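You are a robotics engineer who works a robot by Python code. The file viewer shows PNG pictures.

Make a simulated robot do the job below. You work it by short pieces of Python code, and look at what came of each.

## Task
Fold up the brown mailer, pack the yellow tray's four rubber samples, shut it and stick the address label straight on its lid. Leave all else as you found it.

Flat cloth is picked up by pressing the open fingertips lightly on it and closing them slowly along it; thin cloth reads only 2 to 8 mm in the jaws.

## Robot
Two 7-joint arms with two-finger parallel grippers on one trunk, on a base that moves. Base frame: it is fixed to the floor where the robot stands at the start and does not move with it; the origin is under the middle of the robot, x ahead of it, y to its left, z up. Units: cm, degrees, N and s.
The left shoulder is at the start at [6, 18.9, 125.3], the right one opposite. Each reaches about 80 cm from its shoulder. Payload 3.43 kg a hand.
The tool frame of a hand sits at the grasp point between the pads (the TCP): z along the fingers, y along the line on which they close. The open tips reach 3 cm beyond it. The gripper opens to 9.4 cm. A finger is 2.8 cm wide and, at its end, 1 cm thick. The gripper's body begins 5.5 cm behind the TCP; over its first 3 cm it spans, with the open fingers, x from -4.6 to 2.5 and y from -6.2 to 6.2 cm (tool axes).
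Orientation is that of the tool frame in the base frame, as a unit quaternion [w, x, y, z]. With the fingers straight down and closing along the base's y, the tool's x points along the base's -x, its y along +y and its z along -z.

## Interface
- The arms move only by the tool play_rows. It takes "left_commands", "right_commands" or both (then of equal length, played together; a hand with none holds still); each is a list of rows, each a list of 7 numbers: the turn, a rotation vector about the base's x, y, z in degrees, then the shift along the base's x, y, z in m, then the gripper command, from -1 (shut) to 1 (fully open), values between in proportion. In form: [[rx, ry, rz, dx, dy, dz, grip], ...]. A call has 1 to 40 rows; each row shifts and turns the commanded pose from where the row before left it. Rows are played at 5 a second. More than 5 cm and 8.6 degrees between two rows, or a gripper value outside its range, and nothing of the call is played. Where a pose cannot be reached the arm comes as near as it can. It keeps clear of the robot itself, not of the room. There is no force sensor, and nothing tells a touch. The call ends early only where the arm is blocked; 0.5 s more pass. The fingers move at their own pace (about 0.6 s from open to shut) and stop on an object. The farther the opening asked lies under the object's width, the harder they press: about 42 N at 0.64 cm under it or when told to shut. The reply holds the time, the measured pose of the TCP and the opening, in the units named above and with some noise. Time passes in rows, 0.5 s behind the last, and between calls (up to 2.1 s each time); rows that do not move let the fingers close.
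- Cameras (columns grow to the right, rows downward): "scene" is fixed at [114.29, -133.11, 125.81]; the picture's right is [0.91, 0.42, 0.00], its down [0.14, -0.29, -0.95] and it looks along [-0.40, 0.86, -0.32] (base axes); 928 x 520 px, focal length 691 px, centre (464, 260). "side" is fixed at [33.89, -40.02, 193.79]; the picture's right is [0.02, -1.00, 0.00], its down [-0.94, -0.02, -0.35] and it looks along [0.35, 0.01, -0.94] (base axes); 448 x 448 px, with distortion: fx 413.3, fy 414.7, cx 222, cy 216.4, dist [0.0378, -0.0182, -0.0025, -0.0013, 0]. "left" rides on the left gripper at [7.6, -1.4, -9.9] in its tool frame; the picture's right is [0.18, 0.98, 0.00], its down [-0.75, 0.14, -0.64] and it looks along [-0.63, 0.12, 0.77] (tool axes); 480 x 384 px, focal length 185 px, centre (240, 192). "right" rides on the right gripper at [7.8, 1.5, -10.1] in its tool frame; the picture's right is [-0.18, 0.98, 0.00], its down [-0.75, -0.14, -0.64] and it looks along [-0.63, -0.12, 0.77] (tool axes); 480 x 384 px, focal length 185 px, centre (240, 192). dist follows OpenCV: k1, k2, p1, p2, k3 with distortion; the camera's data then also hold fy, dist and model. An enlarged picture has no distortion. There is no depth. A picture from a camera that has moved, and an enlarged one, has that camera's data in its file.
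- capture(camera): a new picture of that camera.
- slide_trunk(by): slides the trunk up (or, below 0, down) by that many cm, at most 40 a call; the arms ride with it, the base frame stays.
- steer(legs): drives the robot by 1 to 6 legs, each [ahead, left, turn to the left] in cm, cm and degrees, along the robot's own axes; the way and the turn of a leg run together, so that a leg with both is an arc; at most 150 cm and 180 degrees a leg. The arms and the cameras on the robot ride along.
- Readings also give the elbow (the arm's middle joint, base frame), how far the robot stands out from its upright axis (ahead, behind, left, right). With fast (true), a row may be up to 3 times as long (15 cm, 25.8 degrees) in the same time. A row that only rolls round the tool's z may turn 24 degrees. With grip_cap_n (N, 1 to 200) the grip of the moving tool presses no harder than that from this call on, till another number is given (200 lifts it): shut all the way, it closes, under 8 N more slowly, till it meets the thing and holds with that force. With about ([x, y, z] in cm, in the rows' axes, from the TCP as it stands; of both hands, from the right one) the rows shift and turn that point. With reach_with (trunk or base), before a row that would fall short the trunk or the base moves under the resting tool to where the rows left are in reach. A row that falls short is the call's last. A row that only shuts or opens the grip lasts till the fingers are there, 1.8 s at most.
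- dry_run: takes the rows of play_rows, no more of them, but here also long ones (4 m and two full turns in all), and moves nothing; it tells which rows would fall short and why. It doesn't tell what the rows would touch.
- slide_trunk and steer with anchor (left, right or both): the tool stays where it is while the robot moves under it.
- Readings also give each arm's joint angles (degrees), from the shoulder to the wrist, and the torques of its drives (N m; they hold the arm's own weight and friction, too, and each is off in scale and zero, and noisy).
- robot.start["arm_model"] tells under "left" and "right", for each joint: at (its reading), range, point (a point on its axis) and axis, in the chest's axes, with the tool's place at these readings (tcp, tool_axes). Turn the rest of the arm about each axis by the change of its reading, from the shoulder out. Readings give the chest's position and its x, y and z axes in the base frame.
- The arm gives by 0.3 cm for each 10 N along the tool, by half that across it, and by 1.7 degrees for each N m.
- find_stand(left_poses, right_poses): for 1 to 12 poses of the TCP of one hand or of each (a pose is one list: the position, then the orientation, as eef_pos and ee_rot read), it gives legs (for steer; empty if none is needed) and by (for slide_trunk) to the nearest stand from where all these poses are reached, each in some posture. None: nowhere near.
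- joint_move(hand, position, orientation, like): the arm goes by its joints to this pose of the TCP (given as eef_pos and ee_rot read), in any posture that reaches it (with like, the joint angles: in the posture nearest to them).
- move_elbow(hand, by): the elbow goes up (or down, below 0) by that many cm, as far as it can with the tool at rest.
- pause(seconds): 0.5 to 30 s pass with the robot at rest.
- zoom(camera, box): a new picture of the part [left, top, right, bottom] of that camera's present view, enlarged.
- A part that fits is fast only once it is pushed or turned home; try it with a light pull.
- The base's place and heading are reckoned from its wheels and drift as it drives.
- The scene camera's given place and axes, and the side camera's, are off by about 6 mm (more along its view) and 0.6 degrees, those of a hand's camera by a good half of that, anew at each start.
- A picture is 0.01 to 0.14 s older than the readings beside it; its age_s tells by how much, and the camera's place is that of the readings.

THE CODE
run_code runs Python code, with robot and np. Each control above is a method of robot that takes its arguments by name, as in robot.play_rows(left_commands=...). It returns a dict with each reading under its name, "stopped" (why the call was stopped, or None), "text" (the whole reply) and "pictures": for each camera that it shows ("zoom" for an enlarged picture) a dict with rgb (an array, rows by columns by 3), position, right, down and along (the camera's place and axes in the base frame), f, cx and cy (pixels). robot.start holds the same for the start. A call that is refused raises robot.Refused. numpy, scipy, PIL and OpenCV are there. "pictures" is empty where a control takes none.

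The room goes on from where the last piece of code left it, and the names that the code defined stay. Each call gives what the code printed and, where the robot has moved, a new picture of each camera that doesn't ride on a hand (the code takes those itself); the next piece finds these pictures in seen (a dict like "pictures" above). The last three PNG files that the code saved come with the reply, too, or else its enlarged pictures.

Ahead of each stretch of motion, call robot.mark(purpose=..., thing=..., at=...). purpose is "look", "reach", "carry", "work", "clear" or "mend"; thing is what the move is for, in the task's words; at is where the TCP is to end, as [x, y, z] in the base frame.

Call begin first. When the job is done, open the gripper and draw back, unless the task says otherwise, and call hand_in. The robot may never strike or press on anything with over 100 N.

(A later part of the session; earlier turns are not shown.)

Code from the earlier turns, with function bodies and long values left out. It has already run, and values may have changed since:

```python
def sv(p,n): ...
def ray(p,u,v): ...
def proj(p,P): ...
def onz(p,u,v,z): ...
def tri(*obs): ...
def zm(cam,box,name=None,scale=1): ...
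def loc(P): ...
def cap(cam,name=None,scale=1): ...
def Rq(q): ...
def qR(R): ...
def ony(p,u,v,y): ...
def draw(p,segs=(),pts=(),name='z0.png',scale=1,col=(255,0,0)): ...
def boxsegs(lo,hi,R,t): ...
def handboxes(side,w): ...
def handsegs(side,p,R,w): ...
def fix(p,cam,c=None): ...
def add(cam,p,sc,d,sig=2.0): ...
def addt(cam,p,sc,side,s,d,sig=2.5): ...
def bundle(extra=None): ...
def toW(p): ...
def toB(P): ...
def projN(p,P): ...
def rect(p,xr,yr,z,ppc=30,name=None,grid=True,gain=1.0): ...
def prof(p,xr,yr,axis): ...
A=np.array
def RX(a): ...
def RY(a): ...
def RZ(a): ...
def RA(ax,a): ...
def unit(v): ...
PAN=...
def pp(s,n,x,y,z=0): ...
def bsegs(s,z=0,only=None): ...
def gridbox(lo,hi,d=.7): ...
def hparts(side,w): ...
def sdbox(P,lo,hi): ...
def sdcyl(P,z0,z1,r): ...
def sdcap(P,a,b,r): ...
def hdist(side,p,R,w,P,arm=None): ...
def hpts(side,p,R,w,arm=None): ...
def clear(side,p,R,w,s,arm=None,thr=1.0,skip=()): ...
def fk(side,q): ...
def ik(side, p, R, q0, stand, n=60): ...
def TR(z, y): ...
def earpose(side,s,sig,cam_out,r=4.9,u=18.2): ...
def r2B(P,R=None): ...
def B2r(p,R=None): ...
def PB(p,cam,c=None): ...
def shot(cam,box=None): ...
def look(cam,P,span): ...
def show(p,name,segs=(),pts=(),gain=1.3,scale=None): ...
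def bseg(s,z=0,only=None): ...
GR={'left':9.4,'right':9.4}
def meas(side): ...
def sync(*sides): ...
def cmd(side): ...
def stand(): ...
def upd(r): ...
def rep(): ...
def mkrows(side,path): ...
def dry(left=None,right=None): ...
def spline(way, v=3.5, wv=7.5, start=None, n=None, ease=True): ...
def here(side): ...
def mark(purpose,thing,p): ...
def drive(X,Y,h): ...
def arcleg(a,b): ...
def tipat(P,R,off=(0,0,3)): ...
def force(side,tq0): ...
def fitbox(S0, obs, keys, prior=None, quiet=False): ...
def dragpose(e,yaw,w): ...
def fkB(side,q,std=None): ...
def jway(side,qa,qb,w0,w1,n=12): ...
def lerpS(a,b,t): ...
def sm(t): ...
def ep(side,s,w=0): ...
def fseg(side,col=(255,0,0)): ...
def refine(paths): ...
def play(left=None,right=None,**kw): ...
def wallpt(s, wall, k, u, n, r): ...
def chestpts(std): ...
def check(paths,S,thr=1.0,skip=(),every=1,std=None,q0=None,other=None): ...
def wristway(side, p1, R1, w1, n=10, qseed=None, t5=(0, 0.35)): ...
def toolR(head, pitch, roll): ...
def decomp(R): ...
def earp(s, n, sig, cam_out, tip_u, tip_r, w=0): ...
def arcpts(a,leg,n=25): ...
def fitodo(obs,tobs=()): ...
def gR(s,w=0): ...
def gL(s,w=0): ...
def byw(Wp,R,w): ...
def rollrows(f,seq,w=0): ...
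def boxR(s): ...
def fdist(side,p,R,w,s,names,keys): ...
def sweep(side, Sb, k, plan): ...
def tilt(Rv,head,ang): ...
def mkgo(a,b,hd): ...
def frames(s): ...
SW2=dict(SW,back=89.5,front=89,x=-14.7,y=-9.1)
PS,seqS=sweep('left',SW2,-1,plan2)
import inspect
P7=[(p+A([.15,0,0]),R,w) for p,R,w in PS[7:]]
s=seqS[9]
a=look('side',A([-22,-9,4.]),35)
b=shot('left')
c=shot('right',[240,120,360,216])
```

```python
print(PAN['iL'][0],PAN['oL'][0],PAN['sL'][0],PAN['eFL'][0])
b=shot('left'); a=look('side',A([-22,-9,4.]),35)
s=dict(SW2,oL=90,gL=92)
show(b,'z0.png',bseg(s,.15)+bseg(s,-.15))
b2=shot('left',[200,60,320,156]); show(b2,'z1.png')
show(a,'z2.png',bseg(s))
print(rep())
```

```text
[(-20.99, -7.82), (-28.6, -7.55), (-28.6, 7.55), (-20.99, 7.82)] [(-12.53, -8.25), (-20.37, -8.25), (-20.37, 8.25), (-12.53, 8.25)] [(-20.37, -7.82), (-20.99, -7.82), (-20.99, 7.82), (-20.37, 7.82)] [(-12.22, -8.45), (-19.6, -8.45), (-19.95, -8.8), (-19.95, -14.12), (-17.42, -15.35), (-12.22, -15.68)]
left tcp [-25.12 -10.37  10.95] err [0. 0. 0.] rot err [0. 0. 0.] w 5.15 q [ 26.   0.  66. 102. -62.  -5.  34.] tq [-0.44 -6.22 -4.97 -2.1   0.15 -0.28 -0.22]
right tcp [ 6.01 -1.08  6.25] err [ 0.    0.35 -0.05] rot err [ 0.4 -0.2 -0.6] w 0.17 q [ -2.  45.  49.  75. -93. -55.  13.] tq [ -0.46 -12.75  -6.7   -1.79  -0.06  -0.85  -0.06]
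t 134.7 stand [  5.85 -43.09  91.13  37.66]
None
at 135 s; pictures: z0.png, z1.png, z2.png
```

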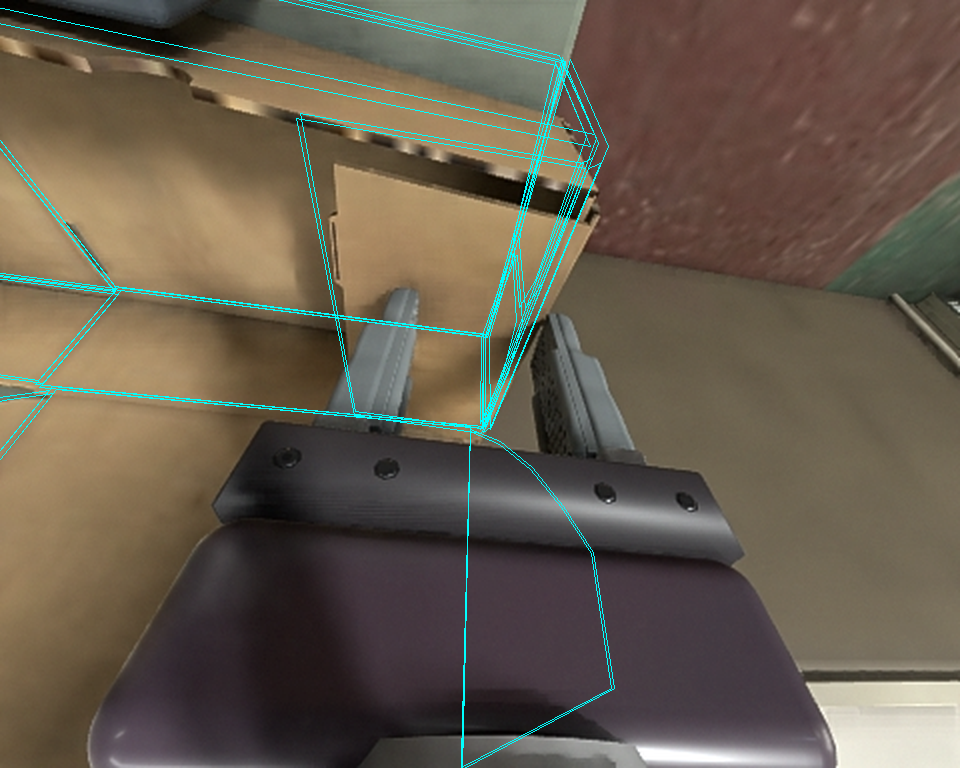

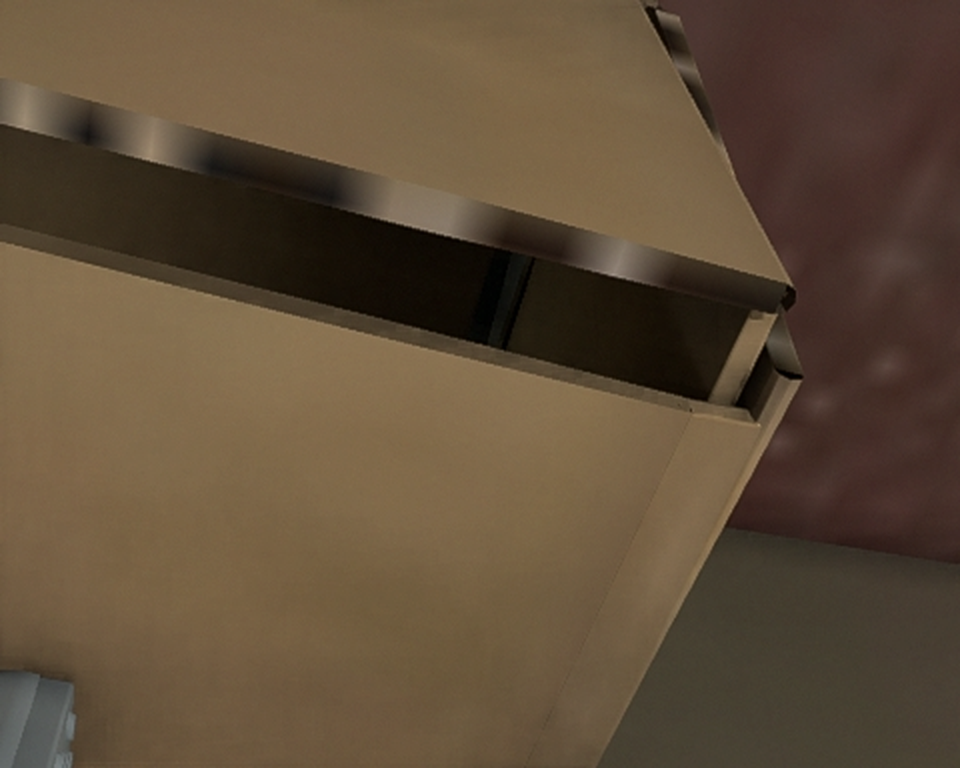

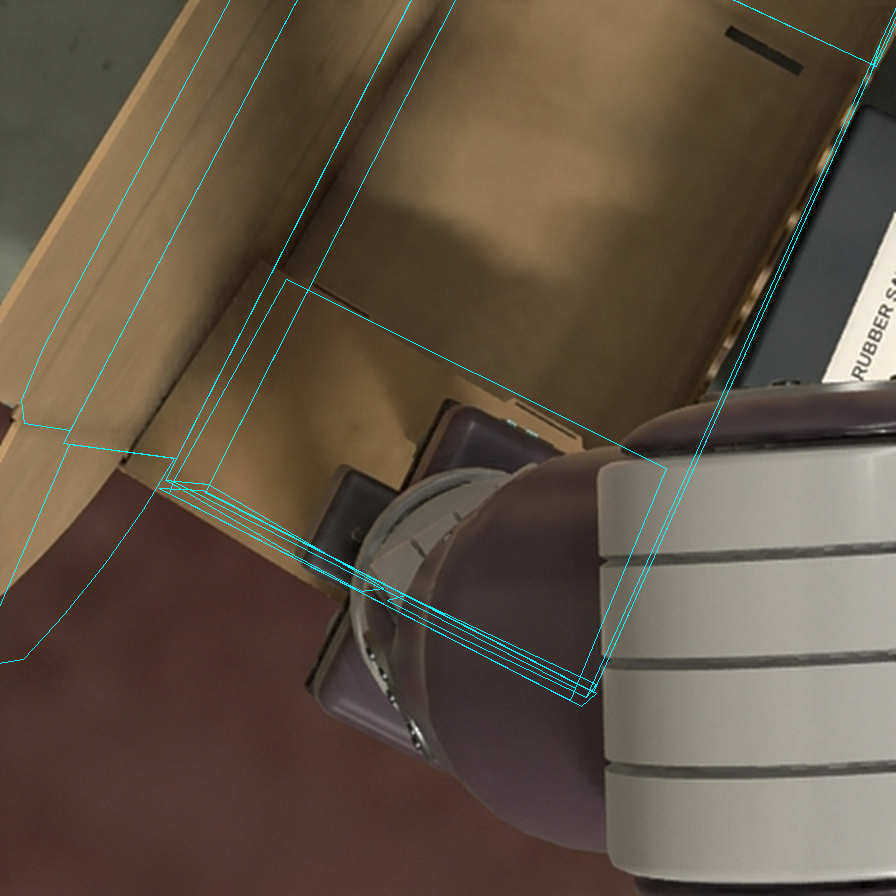

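```python
print(PAN['front'][0]); print(PAN['back'][0]); print(PAN['lid'][0]); print(PAN['dL'][0]); print(PAN['tuck'][0])
obs=[(b,2,{('iL',-28.6,-7.55,-.15):(335,167)}),
     (b2,1,{('iL',-20.99,-7.82,-.15):(690,410),('oL',-20.37,-8.25,-.15):(802,378),('sL',-20.37,-7.82,-.15):(760,423)}),
     (a,2,{('iL',-28.6,7.55,-.15):(260,260),('sL',-20.37,7.82,-.15):(122,462),('base',11.9,-4.32):(764,52)})]
S1=fitbox(dict(SW2,oL=90,sL=45,iL=45),obs,['x','y','yaw','oL','sL','iL'],{'oL':(90,3)})
show(b,'z0.png',bseg(S1)); show(a,'z1.png',bseg(S1))
p,R,w=here('left')
for sg in(1,-1):
    for xx in(1.4,0,-1.4):
        T=p+R@A([xx,sg*w/2,3]); F=frames(S1)['base']; print(sg,xx,((T-F[1])@F[0]).round(2))
print(clear('left',p,R,5.15,S1,None,1.0))
```

```text
[(-12.22, -8.13), (12.22, -8.13), (12.22, -15.85), (-12.22, -15.85)]
[(-12.22, 8.13), (12.22, 8.13), (12.22, 15.95), (-12.22, 15.95)]
[(-11.42, 15.95), (11.42, 15.95), (11.42, 31.79), (-11.42, 31.79)]
[(-11.42, 16.2), (-13.3, 16.9), (-15.2, 18.4), (-16.9, 20.6), (-18.3, 23), (-18.3, 28.7), (-11.42, 31.1)]
[(-11, 31.79), (11, 31.79), (11, 37), (10.4, 38.5), (8.9, 39.1), (-8.9, 39.1), (-10.4, 38.5), (-11, 37)]
{'x': -14.98, 'y': -8.13, 'yaw': -6.54, 'oL': 88.23, 'sL': 48.75, 'iL': 50.04} res [ 0.84  0.21 -5.45 -2.94 -7.   -3.11 -6.53 -3.47 -0.07  0.04 -0.11  0.07  0.46  0.21 -0.06]
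1 1.4 [-12.63  -4.28   7.64]
1 0 [-12.74  -2.93   7.98]
1 -1.4 [-12.85  -1.58   8.32]
-1 1.4 [-7.16 -3.78  7.4 ]
-1 0 [-7.27 -2.42  7.74]
-1 -1.4 [-7.38 -1.07  8.08]
{'eFL:f+': 0.2, 'oL:f+': -0.3, 'sL:f+': -0.3, 'iL:f-': -0.3}
at 135 s; pictures: z0.png, z1.png
```

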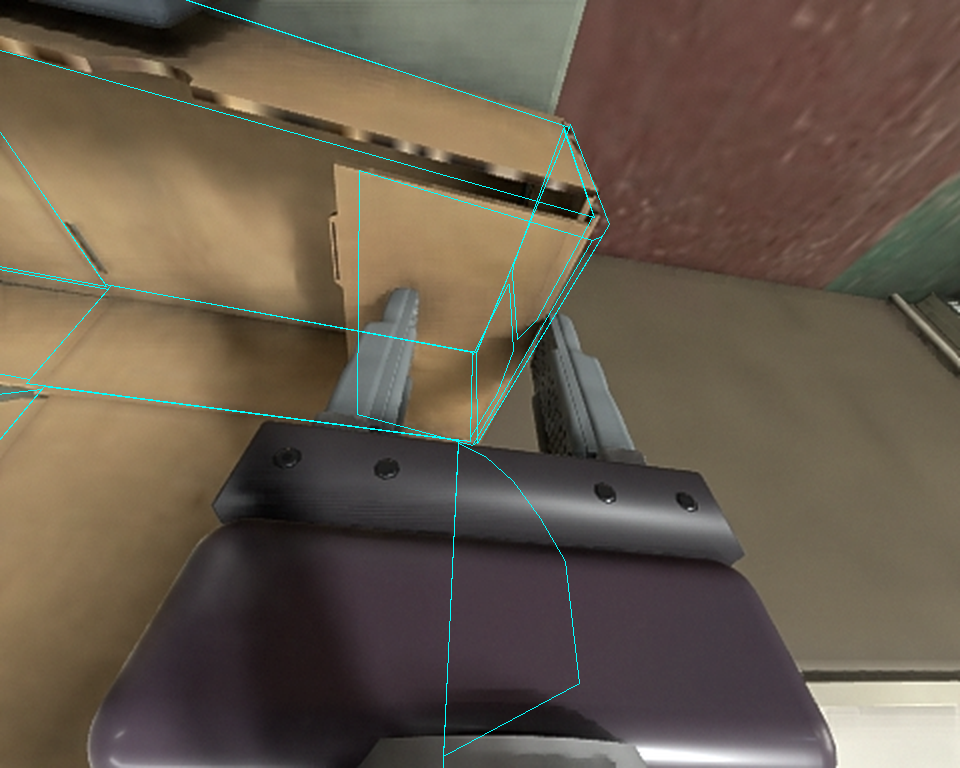

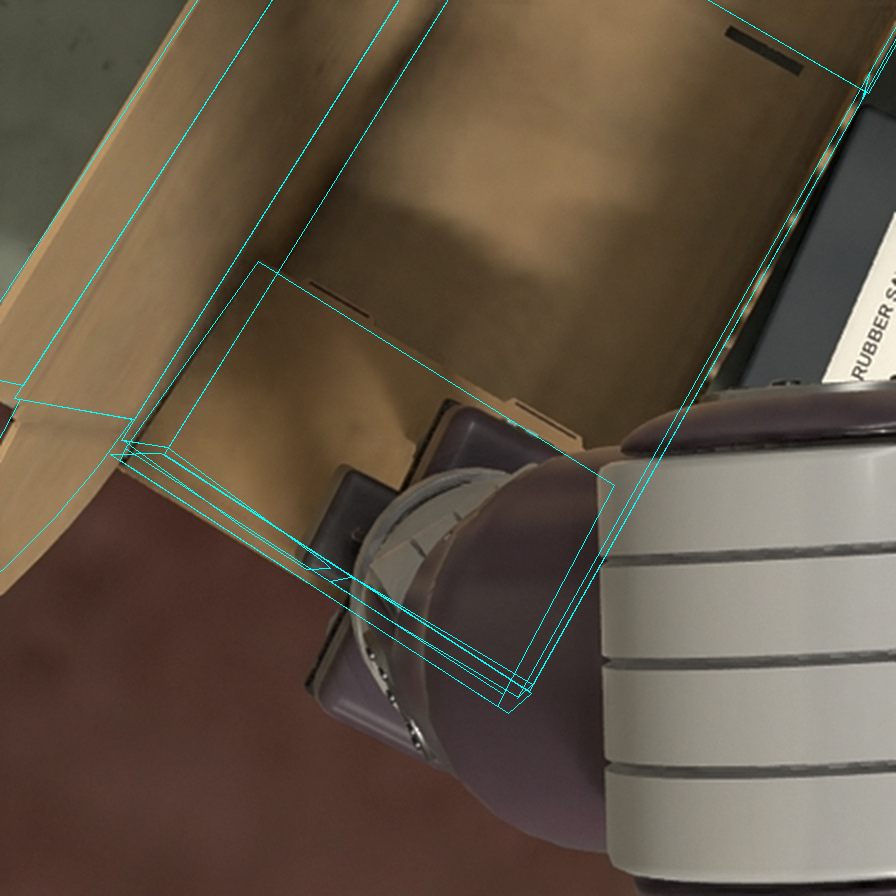

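```python
a3=look('side',A([-10,-9,5.]),50)
obs=[(b,2,{('iL',-28.6,-7.55,-.15):(335,167),('base',11.9,4.32):(86,247)}),
     (b2,2,{('iL',-20.99,-7.82,-.15):(690,410),('oL',-20.37,-8.25,-.15):(802,378),('sL',-20.37,-7.82,-.15):(760,423),('front',-12.22,-15.85,0):(785,297)}),
     (a,2,{('iL',-28.6,7.55,-.15):(260,260),('sL',-20.37,7.82,-.15):(122,462),('base',11.9,-4.32):(764,52)})]
S1=fitbox(dict(SW2,oL=90,sL=45,iL=45),obs,['x','y','yaw','oL','sL','iL','front','roll'],{'oL':(90,3),'roll':(0,1)})
show(b,'z0.png',bseg(S1)); show(a3,'z1.png',bseg(S1)); c=shot('right',[220,100,400,244]); show(c,'z2.png',bseg(S1))
p,R,w=here('left')
for sg in(1,-1):
    for xx in(1.4,0,-1.4):
        T=p+R@A([xx,sg*w/2,3]); F=frames(S1)['base']; print(sg,xx,((T-F[1])@F[0]).round(2))
print(clear('left',p,R,5.15,S1,None,1.0))
```

```text
{'x': -14.86, 'y': -7.93, 'yaw': -4.9, 'oL': 89.58, 'sL': 108.92, 'iL': -16.12, 'front': 85.26, 'roll': -0.29} res [ 0.01 -0.01  0.24 -0.04  0.1  -0.03  0.08  0.04  0.05  0.11 -0.05 -0.02  0.04 -0.22  0.19 -0.04  0.08 -0.26 -0.01 -0.03]
1 1.4 [-12.86  -4.09   7.71]
1 0 [-12.93  -2.73   8.04]
1 -1.4 [-13.    -1.37   8.37]
-1 1.4 [-7.37 -3.74  7.46]
-1 0 [-7.44 -2.38  7.79]
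-1 -1.4 [-7.52 -1.02  8.12]
{'eFL:f+': 0.2, 'oL:f+': -0.1, 'sL:f+': -0.1, 'iL:f-': -0.1}
at 135 s; pictures: z0.png, z1.png, z2.png
```

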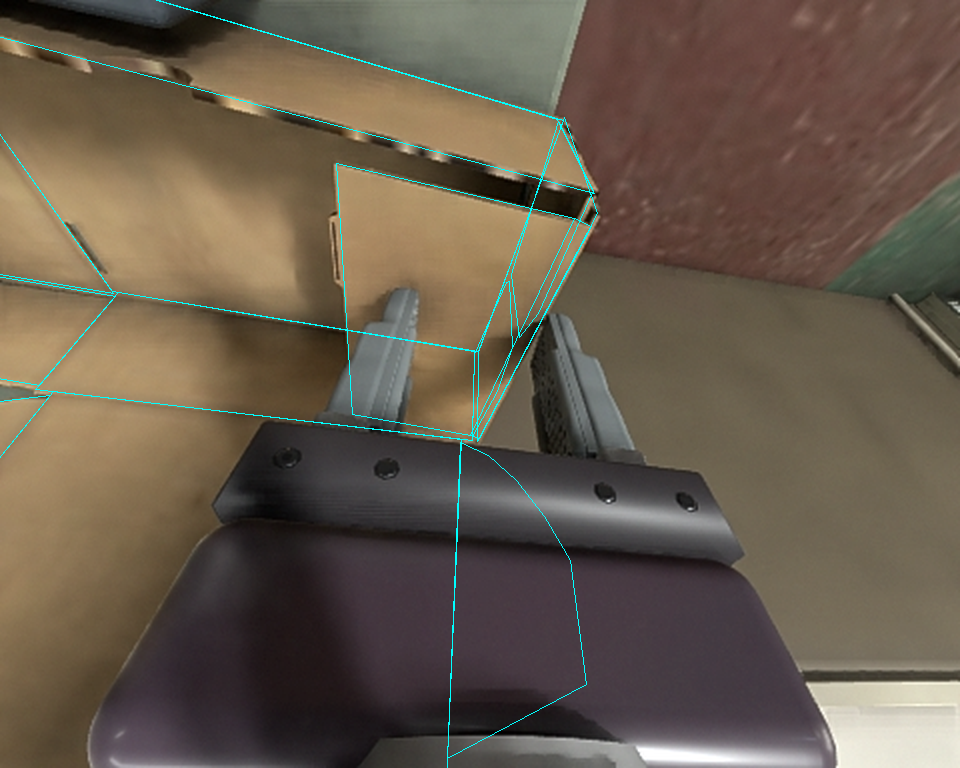

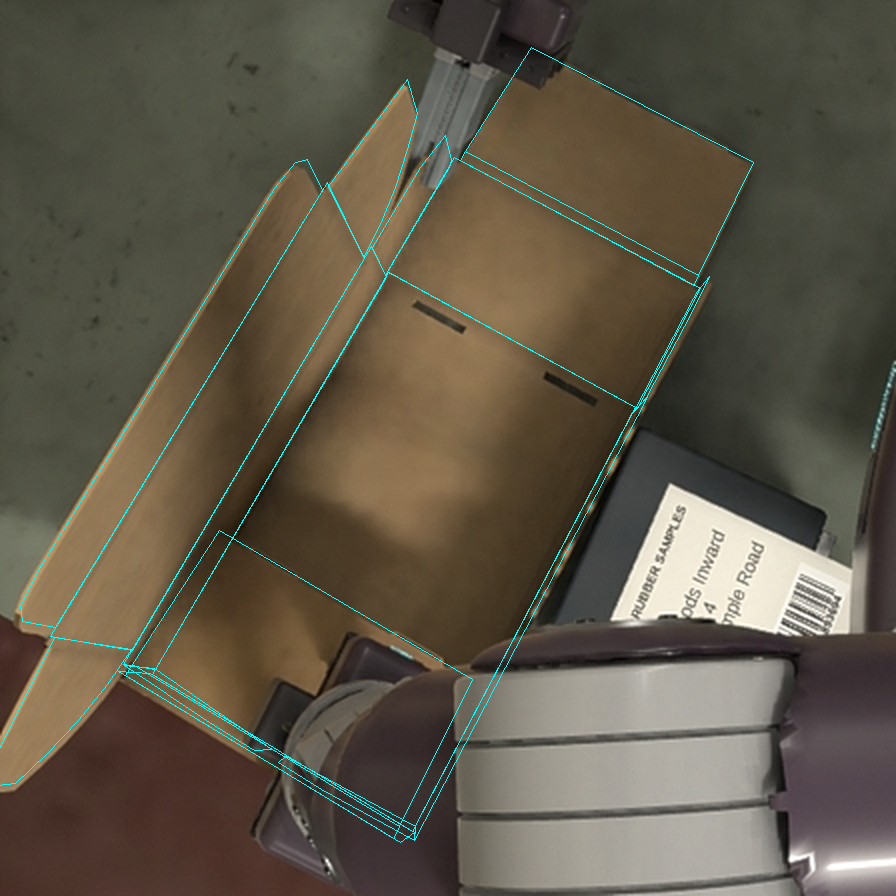

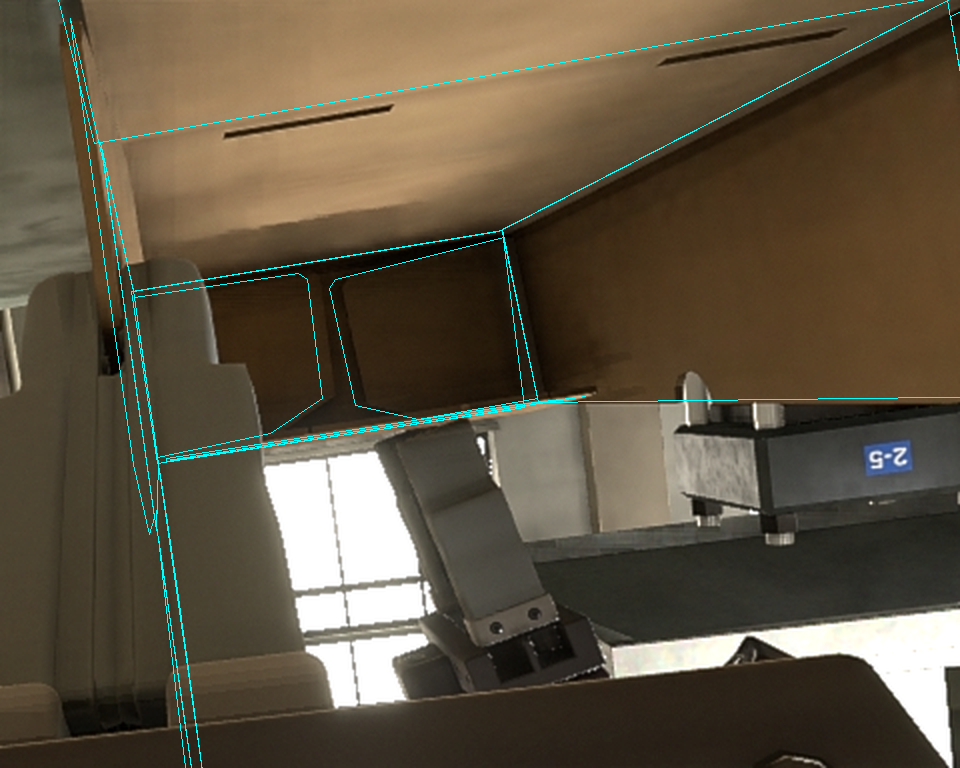

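```python
b3=shot('left',[235,130,315,194]); show(b3,'z0.png')
a4=look('side',A([-26,-3,8.]),14); show(a4,'z1.png')
c=shot('right',[250,135,330,199]); show(c,'z2.png',gain=2.0)
```

```text
at 135 s; pictures: z0.png, z1.png, z2.png
```

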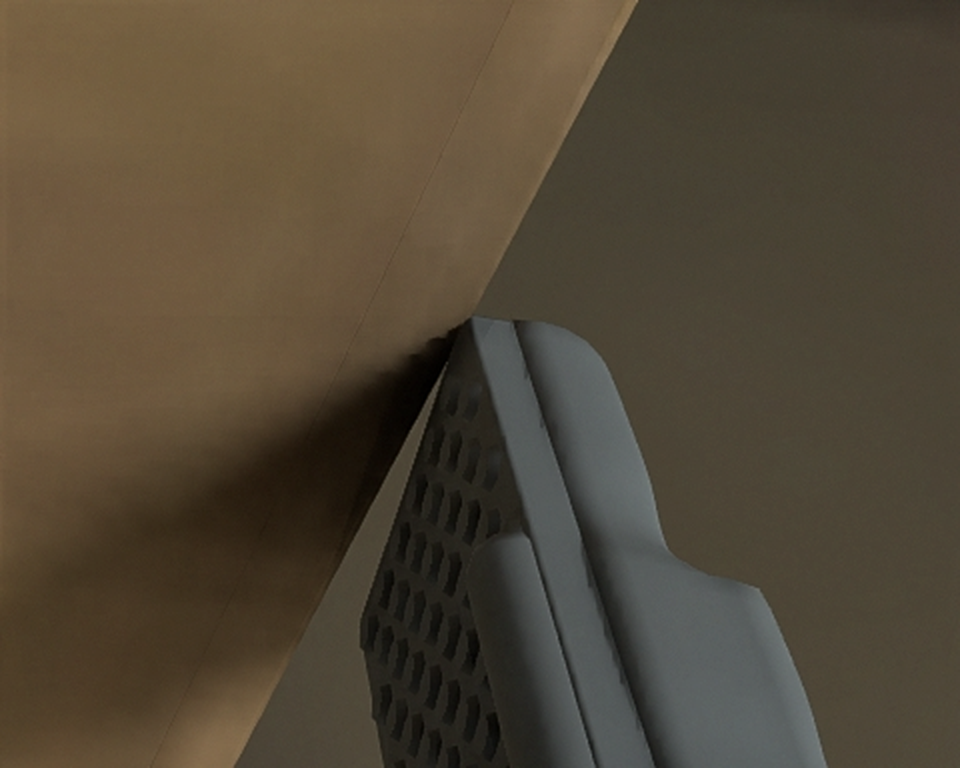

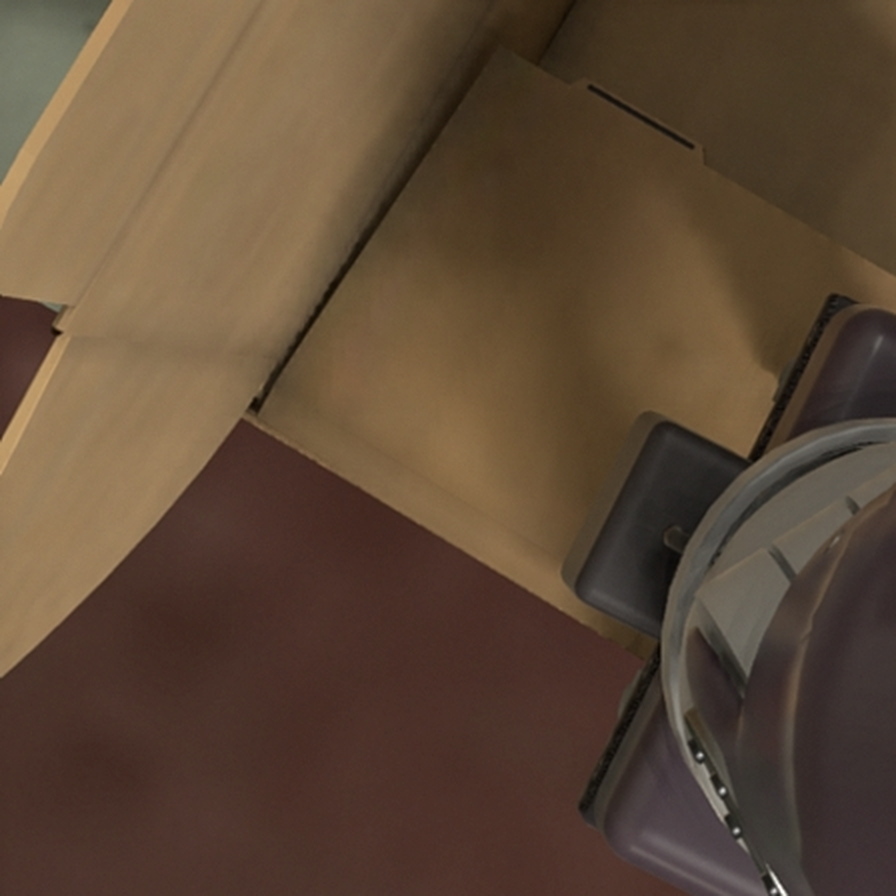

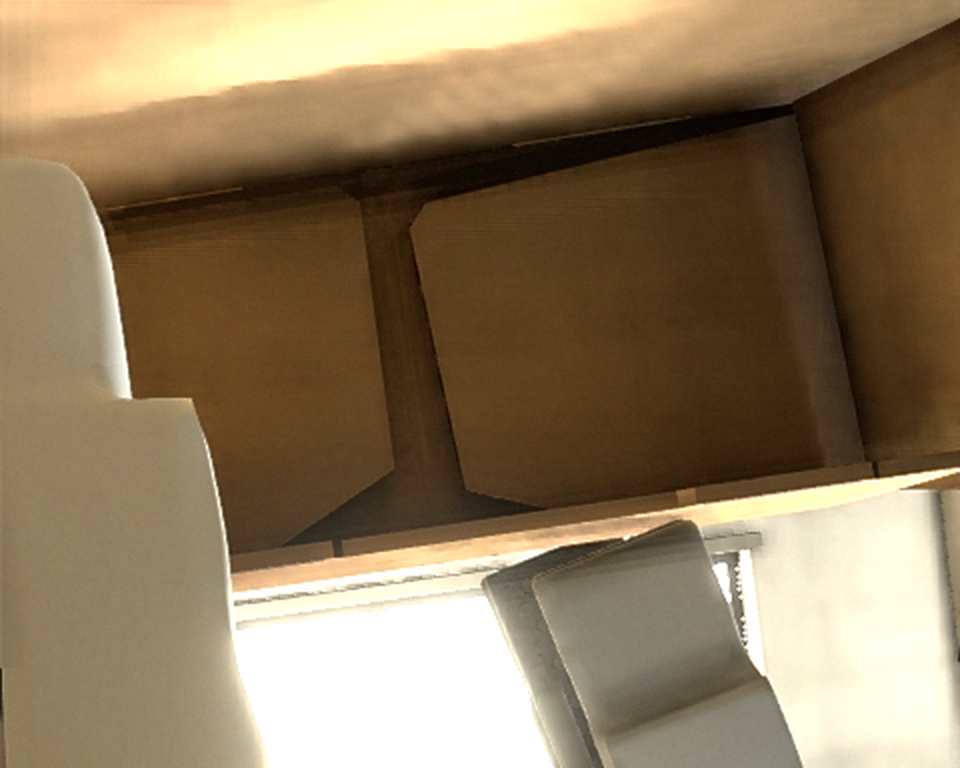

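```python
def sweep2(side,Sb,k,plan):
    # rows: beta, gamma, pitch, rho, y, outer gap
    c='L' if k<0 else 'R'; out=[];seq=[]
    for be,ga,pt,rho,yy,gap in plan:
        s=dict(Sb); s.pop('g'+c,None); s['o'+c]=be; s['s'+c]=min(ga,91); s['i'+c]=ga-s['s'+c]
        R=boxR(s)@toolR(90,pt,0); inn=boxR(s)@A([-k,0,0.]); sg=1 if R[:,1]@inn>0 else -1; keys=('f+','g+') if sg>0 else ('f-','g-')
        nrm=frames(s)['i'+c][0][:,2]; P=pp(s,'i'+c,k*(20.99+rho),yy,-.15); ww=3
        for it in range(4):
            p=P-R@A([0,sg*(ww/2+.3),3])-3.0*nrm
            for j in range(25):
                d=fdist(side,p,R,max(ww,.01),s,['i'+c],keys); p=p+nrm*d*.9
                if abs(d)<.01: break
            pad=(p+R@A([0,sg*ww/2,3])-pp(s,'o'+c,k*18,0,-.15))@inn; ww=pad+gap
        out.append((p,R,ww)); seq.append(s)
    return out,seq
S2=dict(S1,yaw=-4.7,roll=0,y=-8.0,x=-14.9)
plan3=[(90,93,75,4.9,-2.3,1.2),(90,101,75,5.0,-2.3,1.2),(90,110,75,5.1,-2.2,1.1),(90,119,75,5.2,-2.1,.8),(90,128,75,5.3,-2,.5),(90,137,75,5.4,-1.9,.4),(90,146,75,5.5,-1.7,.3),(90,154,75,5.7,-1.5,.3),(90,161,75,5.9,-1.3,.3),(90,168,75,6.0,-1.2,.3)]
P3,seq3=sweep2('left',S2,-1,plan3)
print(here('left')[0],GR)
for p in P3: print(np.round(p[0],2), np.round(decomp(p[1]),1), round(p[2],2))
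q=check({'left':P3},seq3,thr=0.8,skip=('iL','sL'))
```

```text
[-25.12 -10.37  10.95] {'left': 5.5, 'right': 0.0}
[-25.7  -10.2   11.09] [85.3 75.  -0. ] 6.59
[-25.67 -10.2   10.36] [85.3 75.  -0. ] 6.66
[-25.63 -10.1    9.62] [85.3 75.  -0. ] 6.53
[-25.53 -10.01   8.9 ] [85.3 75.  -0. ] 6.1
[-25.55  -9.91   8.03] [85.3 75.  -0. ] 5.45
[-25.7  -9.8   7.3] [85.3 75.  -0. ] 4.92
[-25.89  -9.58   6.66] [85.3 75.  -0. ] 4.32
[-26.19  -9.36   5.98] [85.3 75.  -0. ] 3.68
[-26.42  -9.14   5.5 ] [85.3 75.  -0. ] 3.18
[-26.76  -9.01   5.14] [85.3 75.  -0. ] 2.49
3 [('left', {'oL:f+': 0.8})]
4 [('left', {'eFL:f+': 0.5, 'oL:f+': 0.5})]
5 [('left', {'eFL:f+': 0.4, 'oL:f+': 0.4})]
6 [('left', {'eFL:f+': 0.3, 'eBL:f+': 0.7, 'oL:g+': 0.3})]
7 [('left', {'eFL:f+': 0.3, 'eBL:f+': 0.5, 'oL:g+': 0.3})]
8 [('left', {'eFL:f+': 0.3, 'eBL:f+': 0.4, 'oL:g+': 0.3})]
9 [('left', {'eFL:f+': 0.3, 'eBL:f+': 0.3, 'oL:g+': 0.3})]
n 10 end q {'left': [30.0, 25.0, 53.0, 101.0, -38.0, -14.0, 2.0]}
at 135 s; pictures: none, as the robot has not moved
```

```python
plan3=[(90,93,75,4.9,-2.3,1.2),(90,101,75,5.0,-2.3,1.2),(90,110,75,5.1,-2.2,1.1),(90,119,75,5.2,-2.1,.9),(90,128,75,5.3,-2,.8),(90,137,75,5.4,-1.9,.6),(90,146,75,5.5,-1.7,.4),(90,154,75,5.7,-1.5,.3),(90,161,75,5.9,-1.3,.3),(90,168,75,6.0,-1.2,.3)]
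P3,seq3=sweep2('left',S2,-1,plan3)
mark('mend','left side wall of the mailer',P3[0][0])
play(left=[P3[0],P3[0]])
mark('work','left side wall of the mailer',P3[5][0])
play(left=P3[1:6]); rep()
s=seq3[5]
a=look('side',A([-18,-9,4.]),40); show(a,'z0.png',bseg(s))
b=shot('left'); show(b,'z1.png',bseg(s))
c=shot('right',[240,120,360,216]); show(c,'z2.png',gain=1.9)
```

```text
STOPPED: stopped in row 4 (left hand): the arm was blocked; the commanded pose is now the measured one
clock: 136.6
left_eef_pos: [33.13, -26.68, 92.74]
left_ee_rot: [0.105, -0.512, 0.848, 0.086]
left_gripper_width: 6.34
left_joint angles: [28.5, 2.9, 64.7, 101.7, -63.3, -7.8, 29.7]
left_joint torques: [-0.97, -8.29, -6.22, -1.2, 0.18, -0.04, -0.07]
left_elbow: [32.03, -40.48, 138.27]
right_eef_pos: [65.89, -31.05, 88.4]
right_ee_rot: [-0.103, 0.866, -0.193, -0.45]
right_gripper_width: 0.17
right_joint angles: [-1.9, 44.9, 49.7, 75.2, -91.7, -54.6, 12.0]
right_joint torques: [-0.36, -12.56, -7.62, -1.77, 0.03, -0.74, -0.02]
right_elbow: [78.13, -46.35, 126.18]
left joints allow a turn about the tool's z of: [280.0, -180.0]
trunk travel left (down, up): [-77.1, 21.9]
robot x, y, heading: [49.48, -70.01, 67.8]
stands out: [46.7, 26.4, 36.2, 26.3]
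chest position: [49.47, -69.6, 119.76]
chest axes: [[0.3738, 0.9275, -0.002], [-0.9275, 0.3738, -0.0004], [0.0003, 0.002, 1.0]]
stopped in row 4 (left hand): the arm was blocked; the commanded pose is now the measured one
left tcp [-25.98  -9.85  10.67] err [0. 0. 0.] rot err [0. 0. 0.] w 6.34 q [ 28.   3.  65. 102. -63.  -8.  30.] tq [-0.97 -8.29 -6.22 -1.2   0.18 -0.04 -0.07]
right tcp [ 5.87 -1.03  6.33] err [-0.14  0.4   0.03] rot err [ 0.8 -0.  -0.9] w 0.17 q [ -2.  45.  50.  75. -92. -55.  12.] tq [ -0.36 -12.56  -7.62  -1.77   0.03  -0.74  -0.02]
t 136.6 stand [  5.87 -42.93  91.12  37.69]
Traceback (most recent call last):
  File "code86", line 6, in <module>
    play(left=P3[1:6]); rep()
    ~~~~^^^^^^^^^^^^^^
  File "code44", line 11, in play
    def play(left=None,right=None,**kw): return _play0(**refine({s:p for s,p in(('left',left),('right',right)) if p}),**kw)
                                                ~~~~~~^^^^^^^^^^^^^^^^^^^^^^^^^^^^^^^^^^^^^^^^^^^^^^^^^^^^^^^^^^^^^^^^^^^^^
  File "code16", line 63, in play
    if r.get('stopped'): print(r['text']); sync(*paths); rep(); raise RuntimeError('stopped')
                                                                ^^^^^^^^^^^^^^^^^^^^^^^^^^^^^
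RuntimeError: stopped
at 137 s; pictures: scene, side
```

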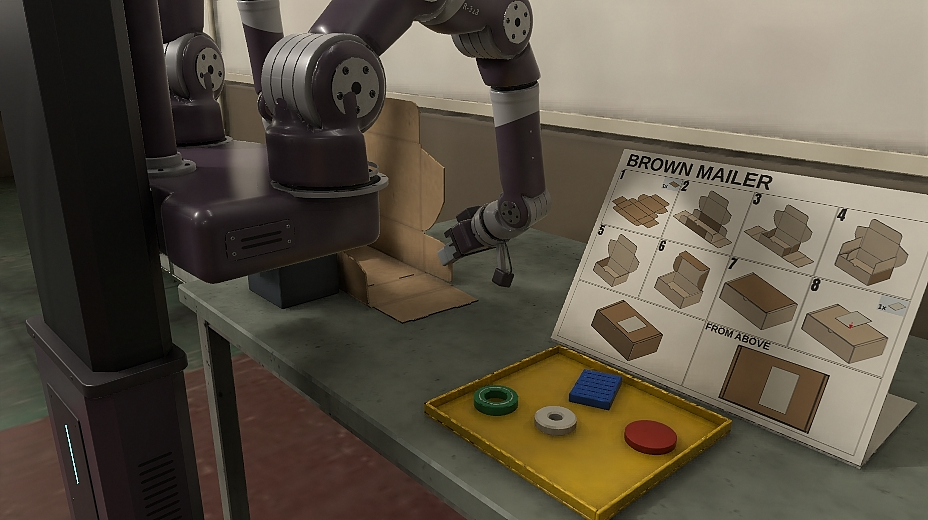

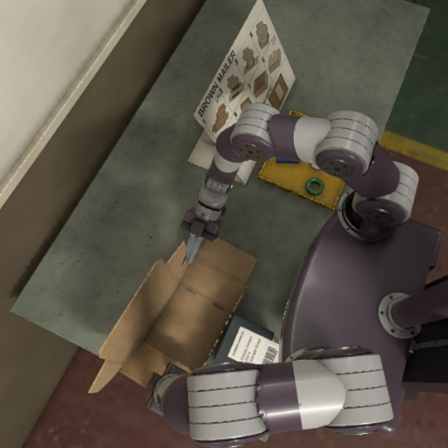

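```python
b=shot('left'); show(b,'z0.png')
a4=look('side',A([-24,-1,8.]),14); show(a4,'z1.png')
b2=shot('left',[200,60,320,156]); show(b2,'z2.png')
```

```text
at 137 s; pictures: z0.png, z1.png, z2.png
```

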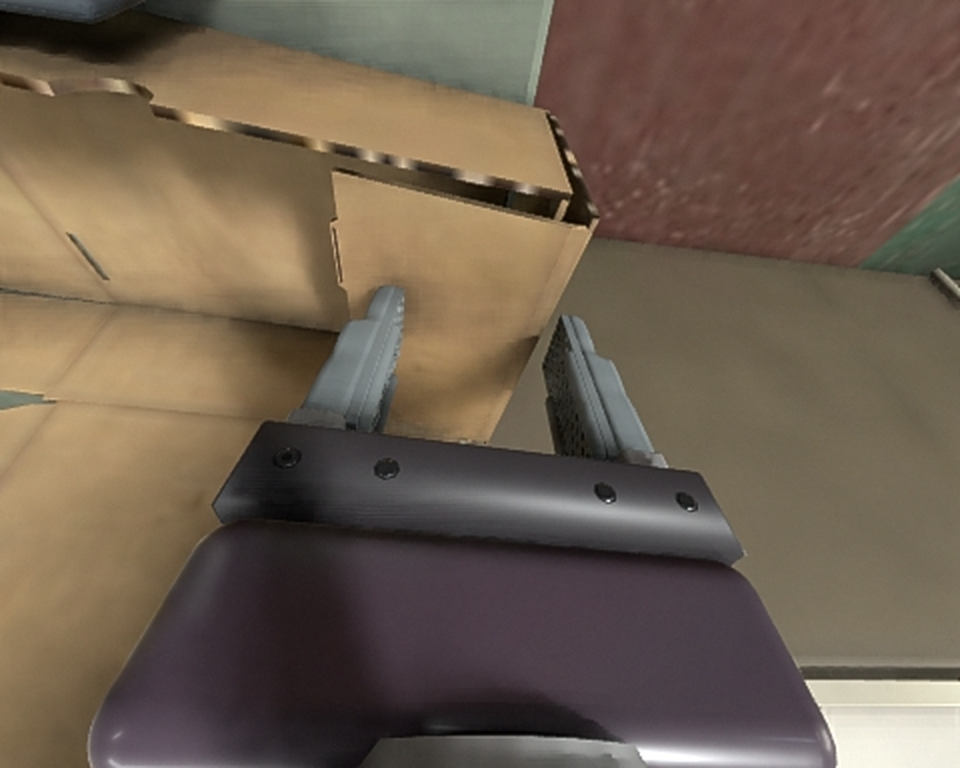

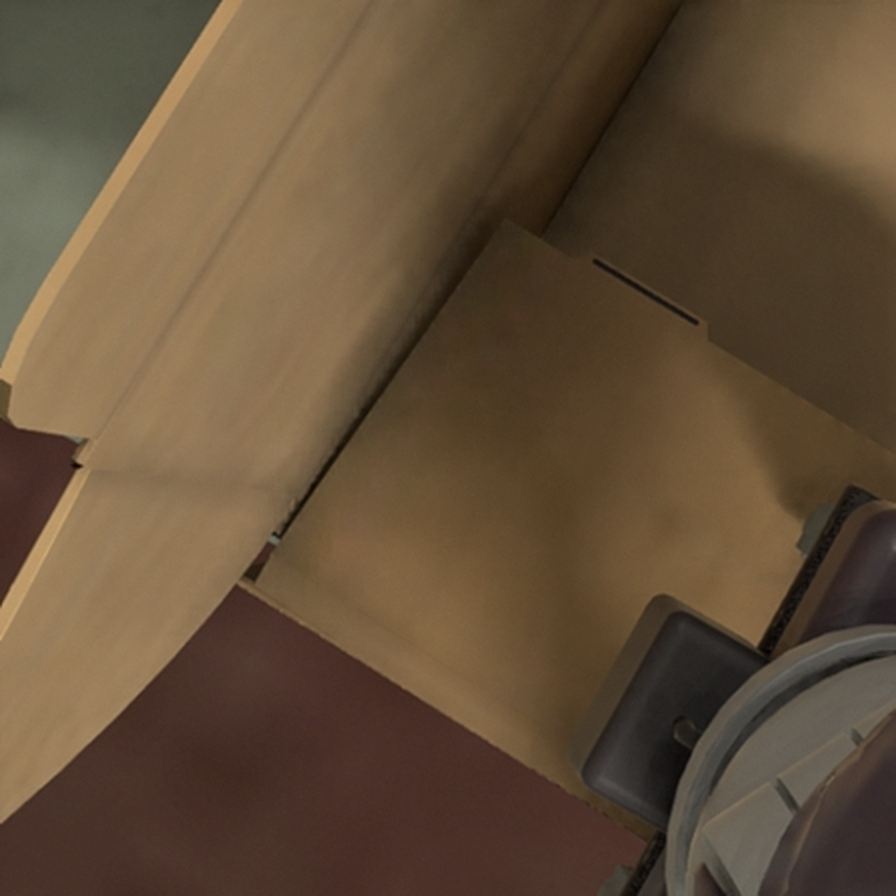

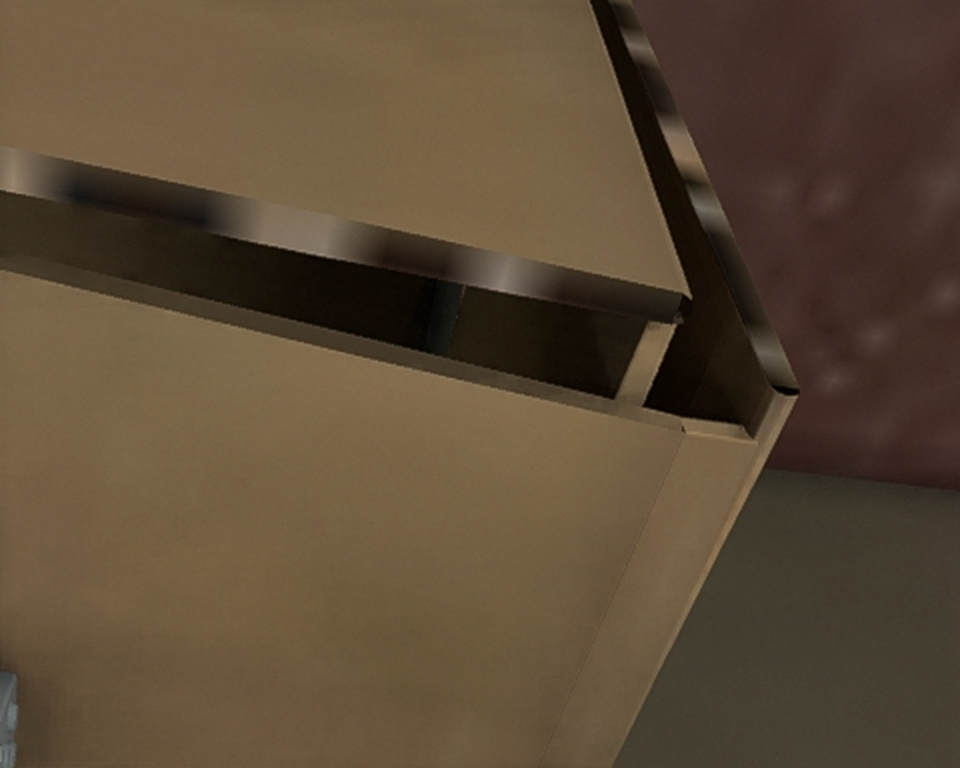

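```python
a3=look('side',A([-10,-9,5.]),50)
obs=[(b,2,{('iL',-28.6,-7.55,-.15):(333,174),('base',11.9,4.32):(88,257),('front',-12.22,-8.13,-.15):(547,110)}),
     (b2,2,{('iL',-20.99,-7.82,-.15):(683,432),('oL',-20.37,-8.25,-.15):(798,392),('sL',-20.37,-7.82,-.15):(755,440),('front',-12.22,-15.85,0):(683,305)}),
     (a4,2,{('iL',-28.6,7.55,-.15):(505,218),('sL',-20.37,7.82,-.15):(255,585)})]
S1=fitbox(dict(S2,oL=85,sL=95,iL=5),obs,['x','y','yaw','oL','sL','iL','front'],{'sL':(97,4)})
show(b,'z0.png',bseg(S1)); show(a3,'z1.png',bseg(S1)); c=shot('right',[240,120,360,216]); show(c,'z2.png',gain=1.9)
p,R,w=here('left'); w=6.34
for sg in(1,-1):
    for xx in(1.4,0,-1.4):
        T=p+R@A([xx,sg*w/2,3]); F=frames(S1)['base']; print(sg,xx,((T-F[1])@F[0]).round(2))
print(clear('left',p,R,w,S1,None,1.0)); print(decomp(R), R.round(3))
```

```text
{'x': -14.88, 'y': -7.65, 'yaw': -5.27, 'oL': 83.75, 'sL': 97.44, 'iL': 6.04, 'front': 85.73} res [ 0.   -0.02  0.31 -0.01 -0.17 -0.17  0.13  0.07  0.14  0.05  0.17  0.14 -0.07 -0.02  0.14 -0.24  0.15 -0.16  0.01]
1 1.4 [-14.14  -3.81   7.35]
1 0 [-14.14  -2.46   7.72]
1 -1.4 [-14.15  -1.11   8.09]
-1 1.4 [-7.8  -3.71  7.11]
-1 0 [-7.81 -2.36  7.48]
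-1 -1.4 [-7.81 -1.01  7.85]
{'oL:f+': 0.6, 'sL:f+': 0.6, 'iL:f-': -0.1}
(np.float64(93.50985918520136), np.float64(74.39642835060327), np.float64(8.196638985242062)) [[-0.08 -1.   -0.02]
 [-0.96  0.08  0.27]
 [-0.27  0.04 -0.96]]
at 137 s; pictures: z0.png, z1.png, z2.png
```

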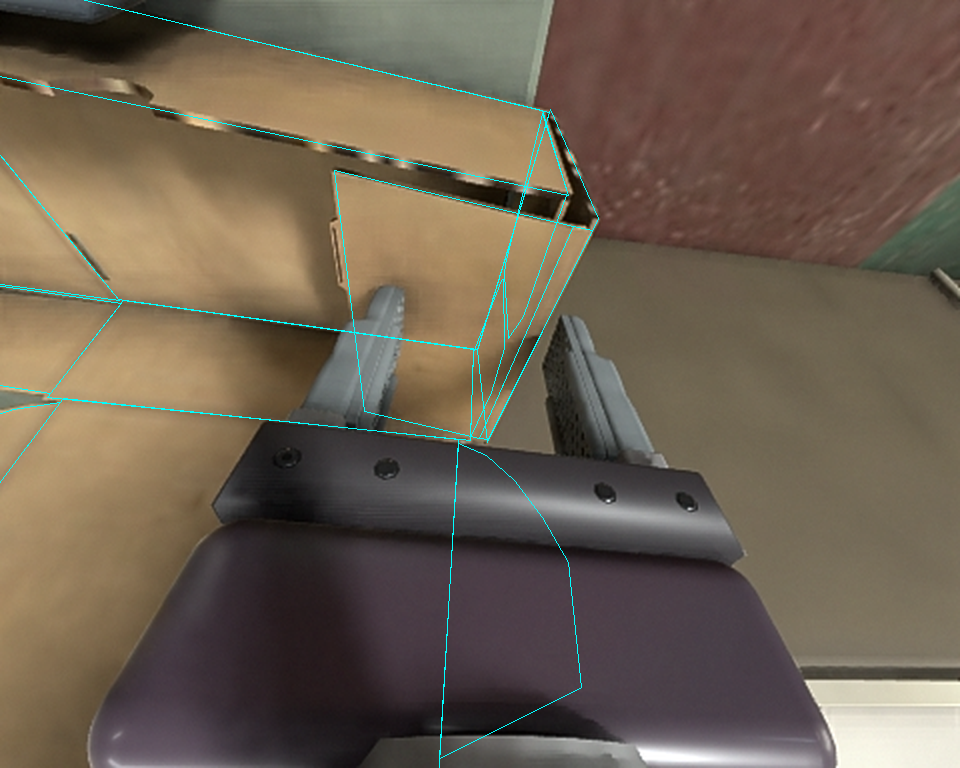

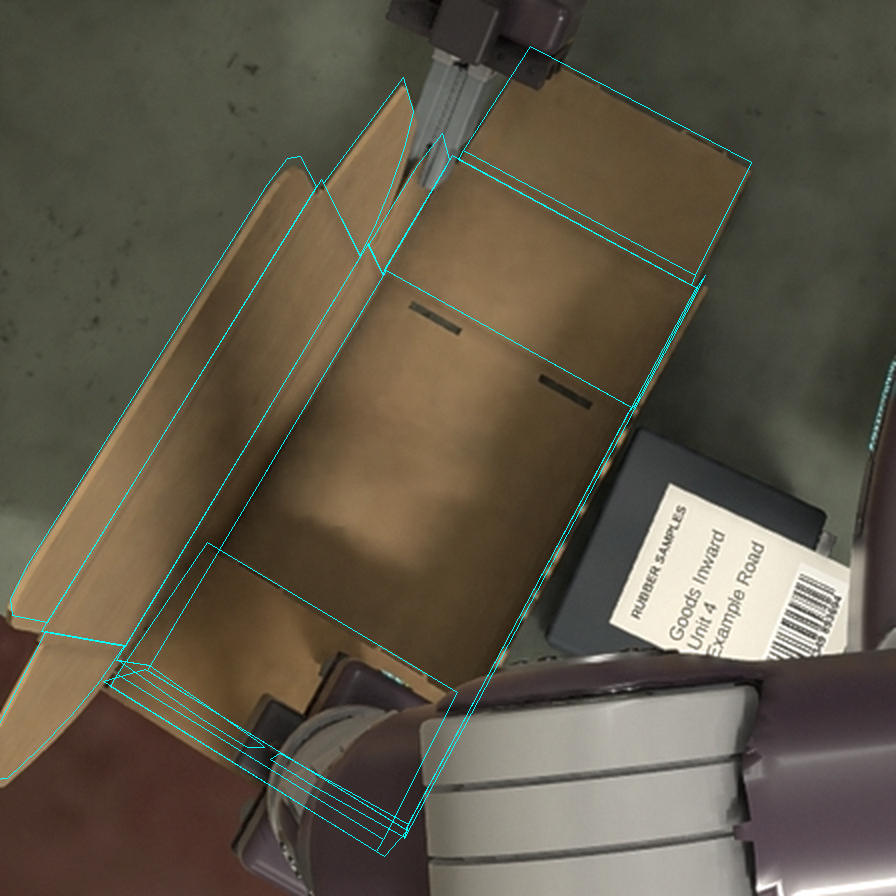

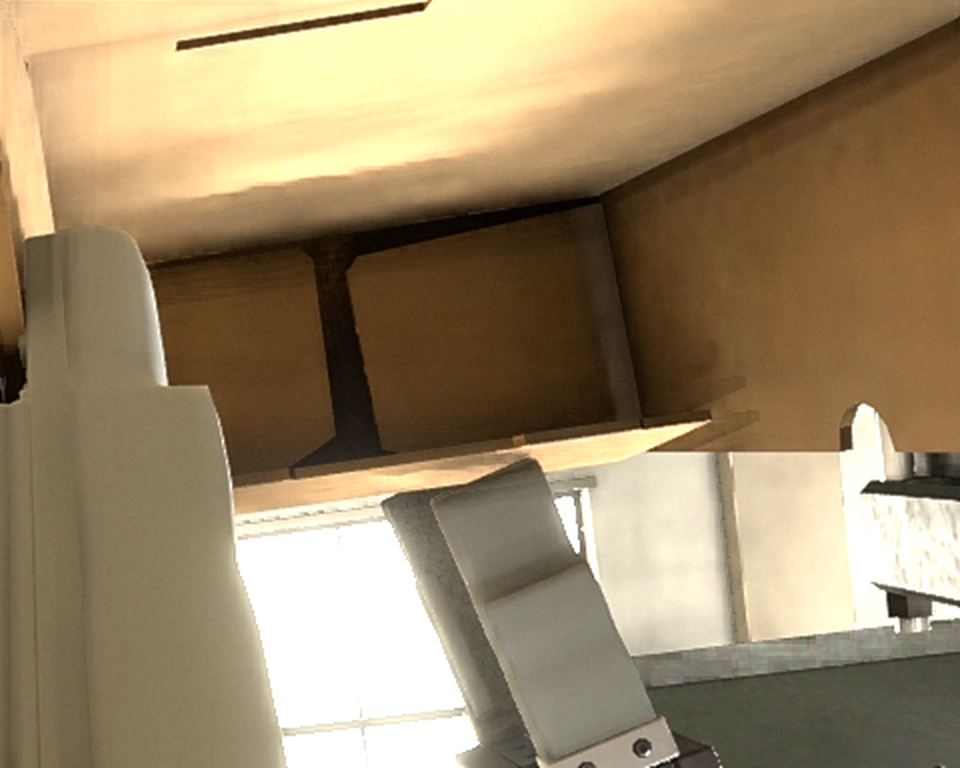

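```python
def sweep3(side,Sb,k,plan,pt=75):
    # rows: beta, gamma, lean, rho, y, outer gap
    c='L' if k<0 else 'R'; out=[];seq=[]
    for be,ga,ln,rho,yy,gap in plan:
        s=dict(Sb); s.pop('g'+c,None); s['o'+c]=be; s['s'+c]=min(ga,91); s['i'+c]=ga-s['s'+c]
        R=boxR(s)@RY(k*ln)@toolR(90,pt,0); inn=boxR(s)@A([-k,0,0.]); sg=1 if R[:,1]@inn>0 else -1; keys=('f+','g+') if sg>0 else ('f-','g-')
        nrm=frames(s)['i'+c][0][:,2]; no=frames(s)['o'+c][0][:,2]; P=pp(s,'i'+c,k*(20.99+rho),yy,-.15); ww=3
        for it in range(5):
            p=P-R@A([0,sg*(ww/2),3])-3.0*nrm
            for j in range(25):
                d=fdist(side,p,R,max(ww,.01),s,['i'+c],keys); p=p+nrm*d*.9
                if abs(d)<.01: break
            g=-((p+R@A([0,-sg*ww/2,3])-pp(s,'o'+c,k*18,0,-.15))@no); ww+=gap-g
        out.append((p,R,ww)); seq.append(s)
    return out,seq
S2=dict(S1,yaw=-5.5,y=-7.8)
plan4=[(83.7,98,6,5.0,-2.3,.7),(83.7,94,12,5.0,-2.3,.6),(84,91,17,5.0,-2.3,.3),(87,89,17,5.0,-2.3,.1),(90,87,17,5.0,-2.3,.1)]
P4,seq4=sweep3('left',S2,-1,plan4)
print(here('left')[0],GR)
for p in P4: print(np.round(p[0],2), p[1][:,2].round(2), round(p[2],2))
pr,Rr,_=here('right'); PR=[(pr+A([0,-.7*t,0]),Rr,0) for t in(0,.3,.6,.9,1)]
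q=check({'left':P4,'right':PR},seq4,thr=0.8,skip=('iL','sL','eBR'))
dry(left=P4)
```

```text
[-25.98  -9.85  10.67] {'left': np.float64(6.586430744428786), 'right': 0.0}
[-26.41  -9.78  10.84] [ 0.13  0.25 -0.96] 6.48
[-26.66  -9.76  10.81] [ 0.22  0.24 -0.94] 6.42
[-26.72  -9.75  10.75] [ 0.31  0.23 -0.92] 6.19
[-26.22  -9.8   10.7 ] [ 0.31  0.23 -0.92] 6.04
[-25.83  -9.84  10.61] [ 0.31  0.23 -0.92] 6.11
0 [('left', {'oL:f+': 0.7})]
1 [('left', {'oL:f+': 0.6})]
2 [('left', {'oL:f+': 0.3})]
3 [('left', {'eFL:f+': 0.5, 'oL:f+': 0.1})]
4 [('left', {'eFL:f+': 0.1, 'oL:f+': 0.0})]
n 5 end q {'left': [38.0, 35.0, 22.0, 119.0, -101.0, -23.0, 59.0], 'right': [-2.0, 46.0, 47.0, 79.0, -92.0, -55.0, 10.0]}
dry: every row is in reach
at 137 s; pictures: scene, side
```

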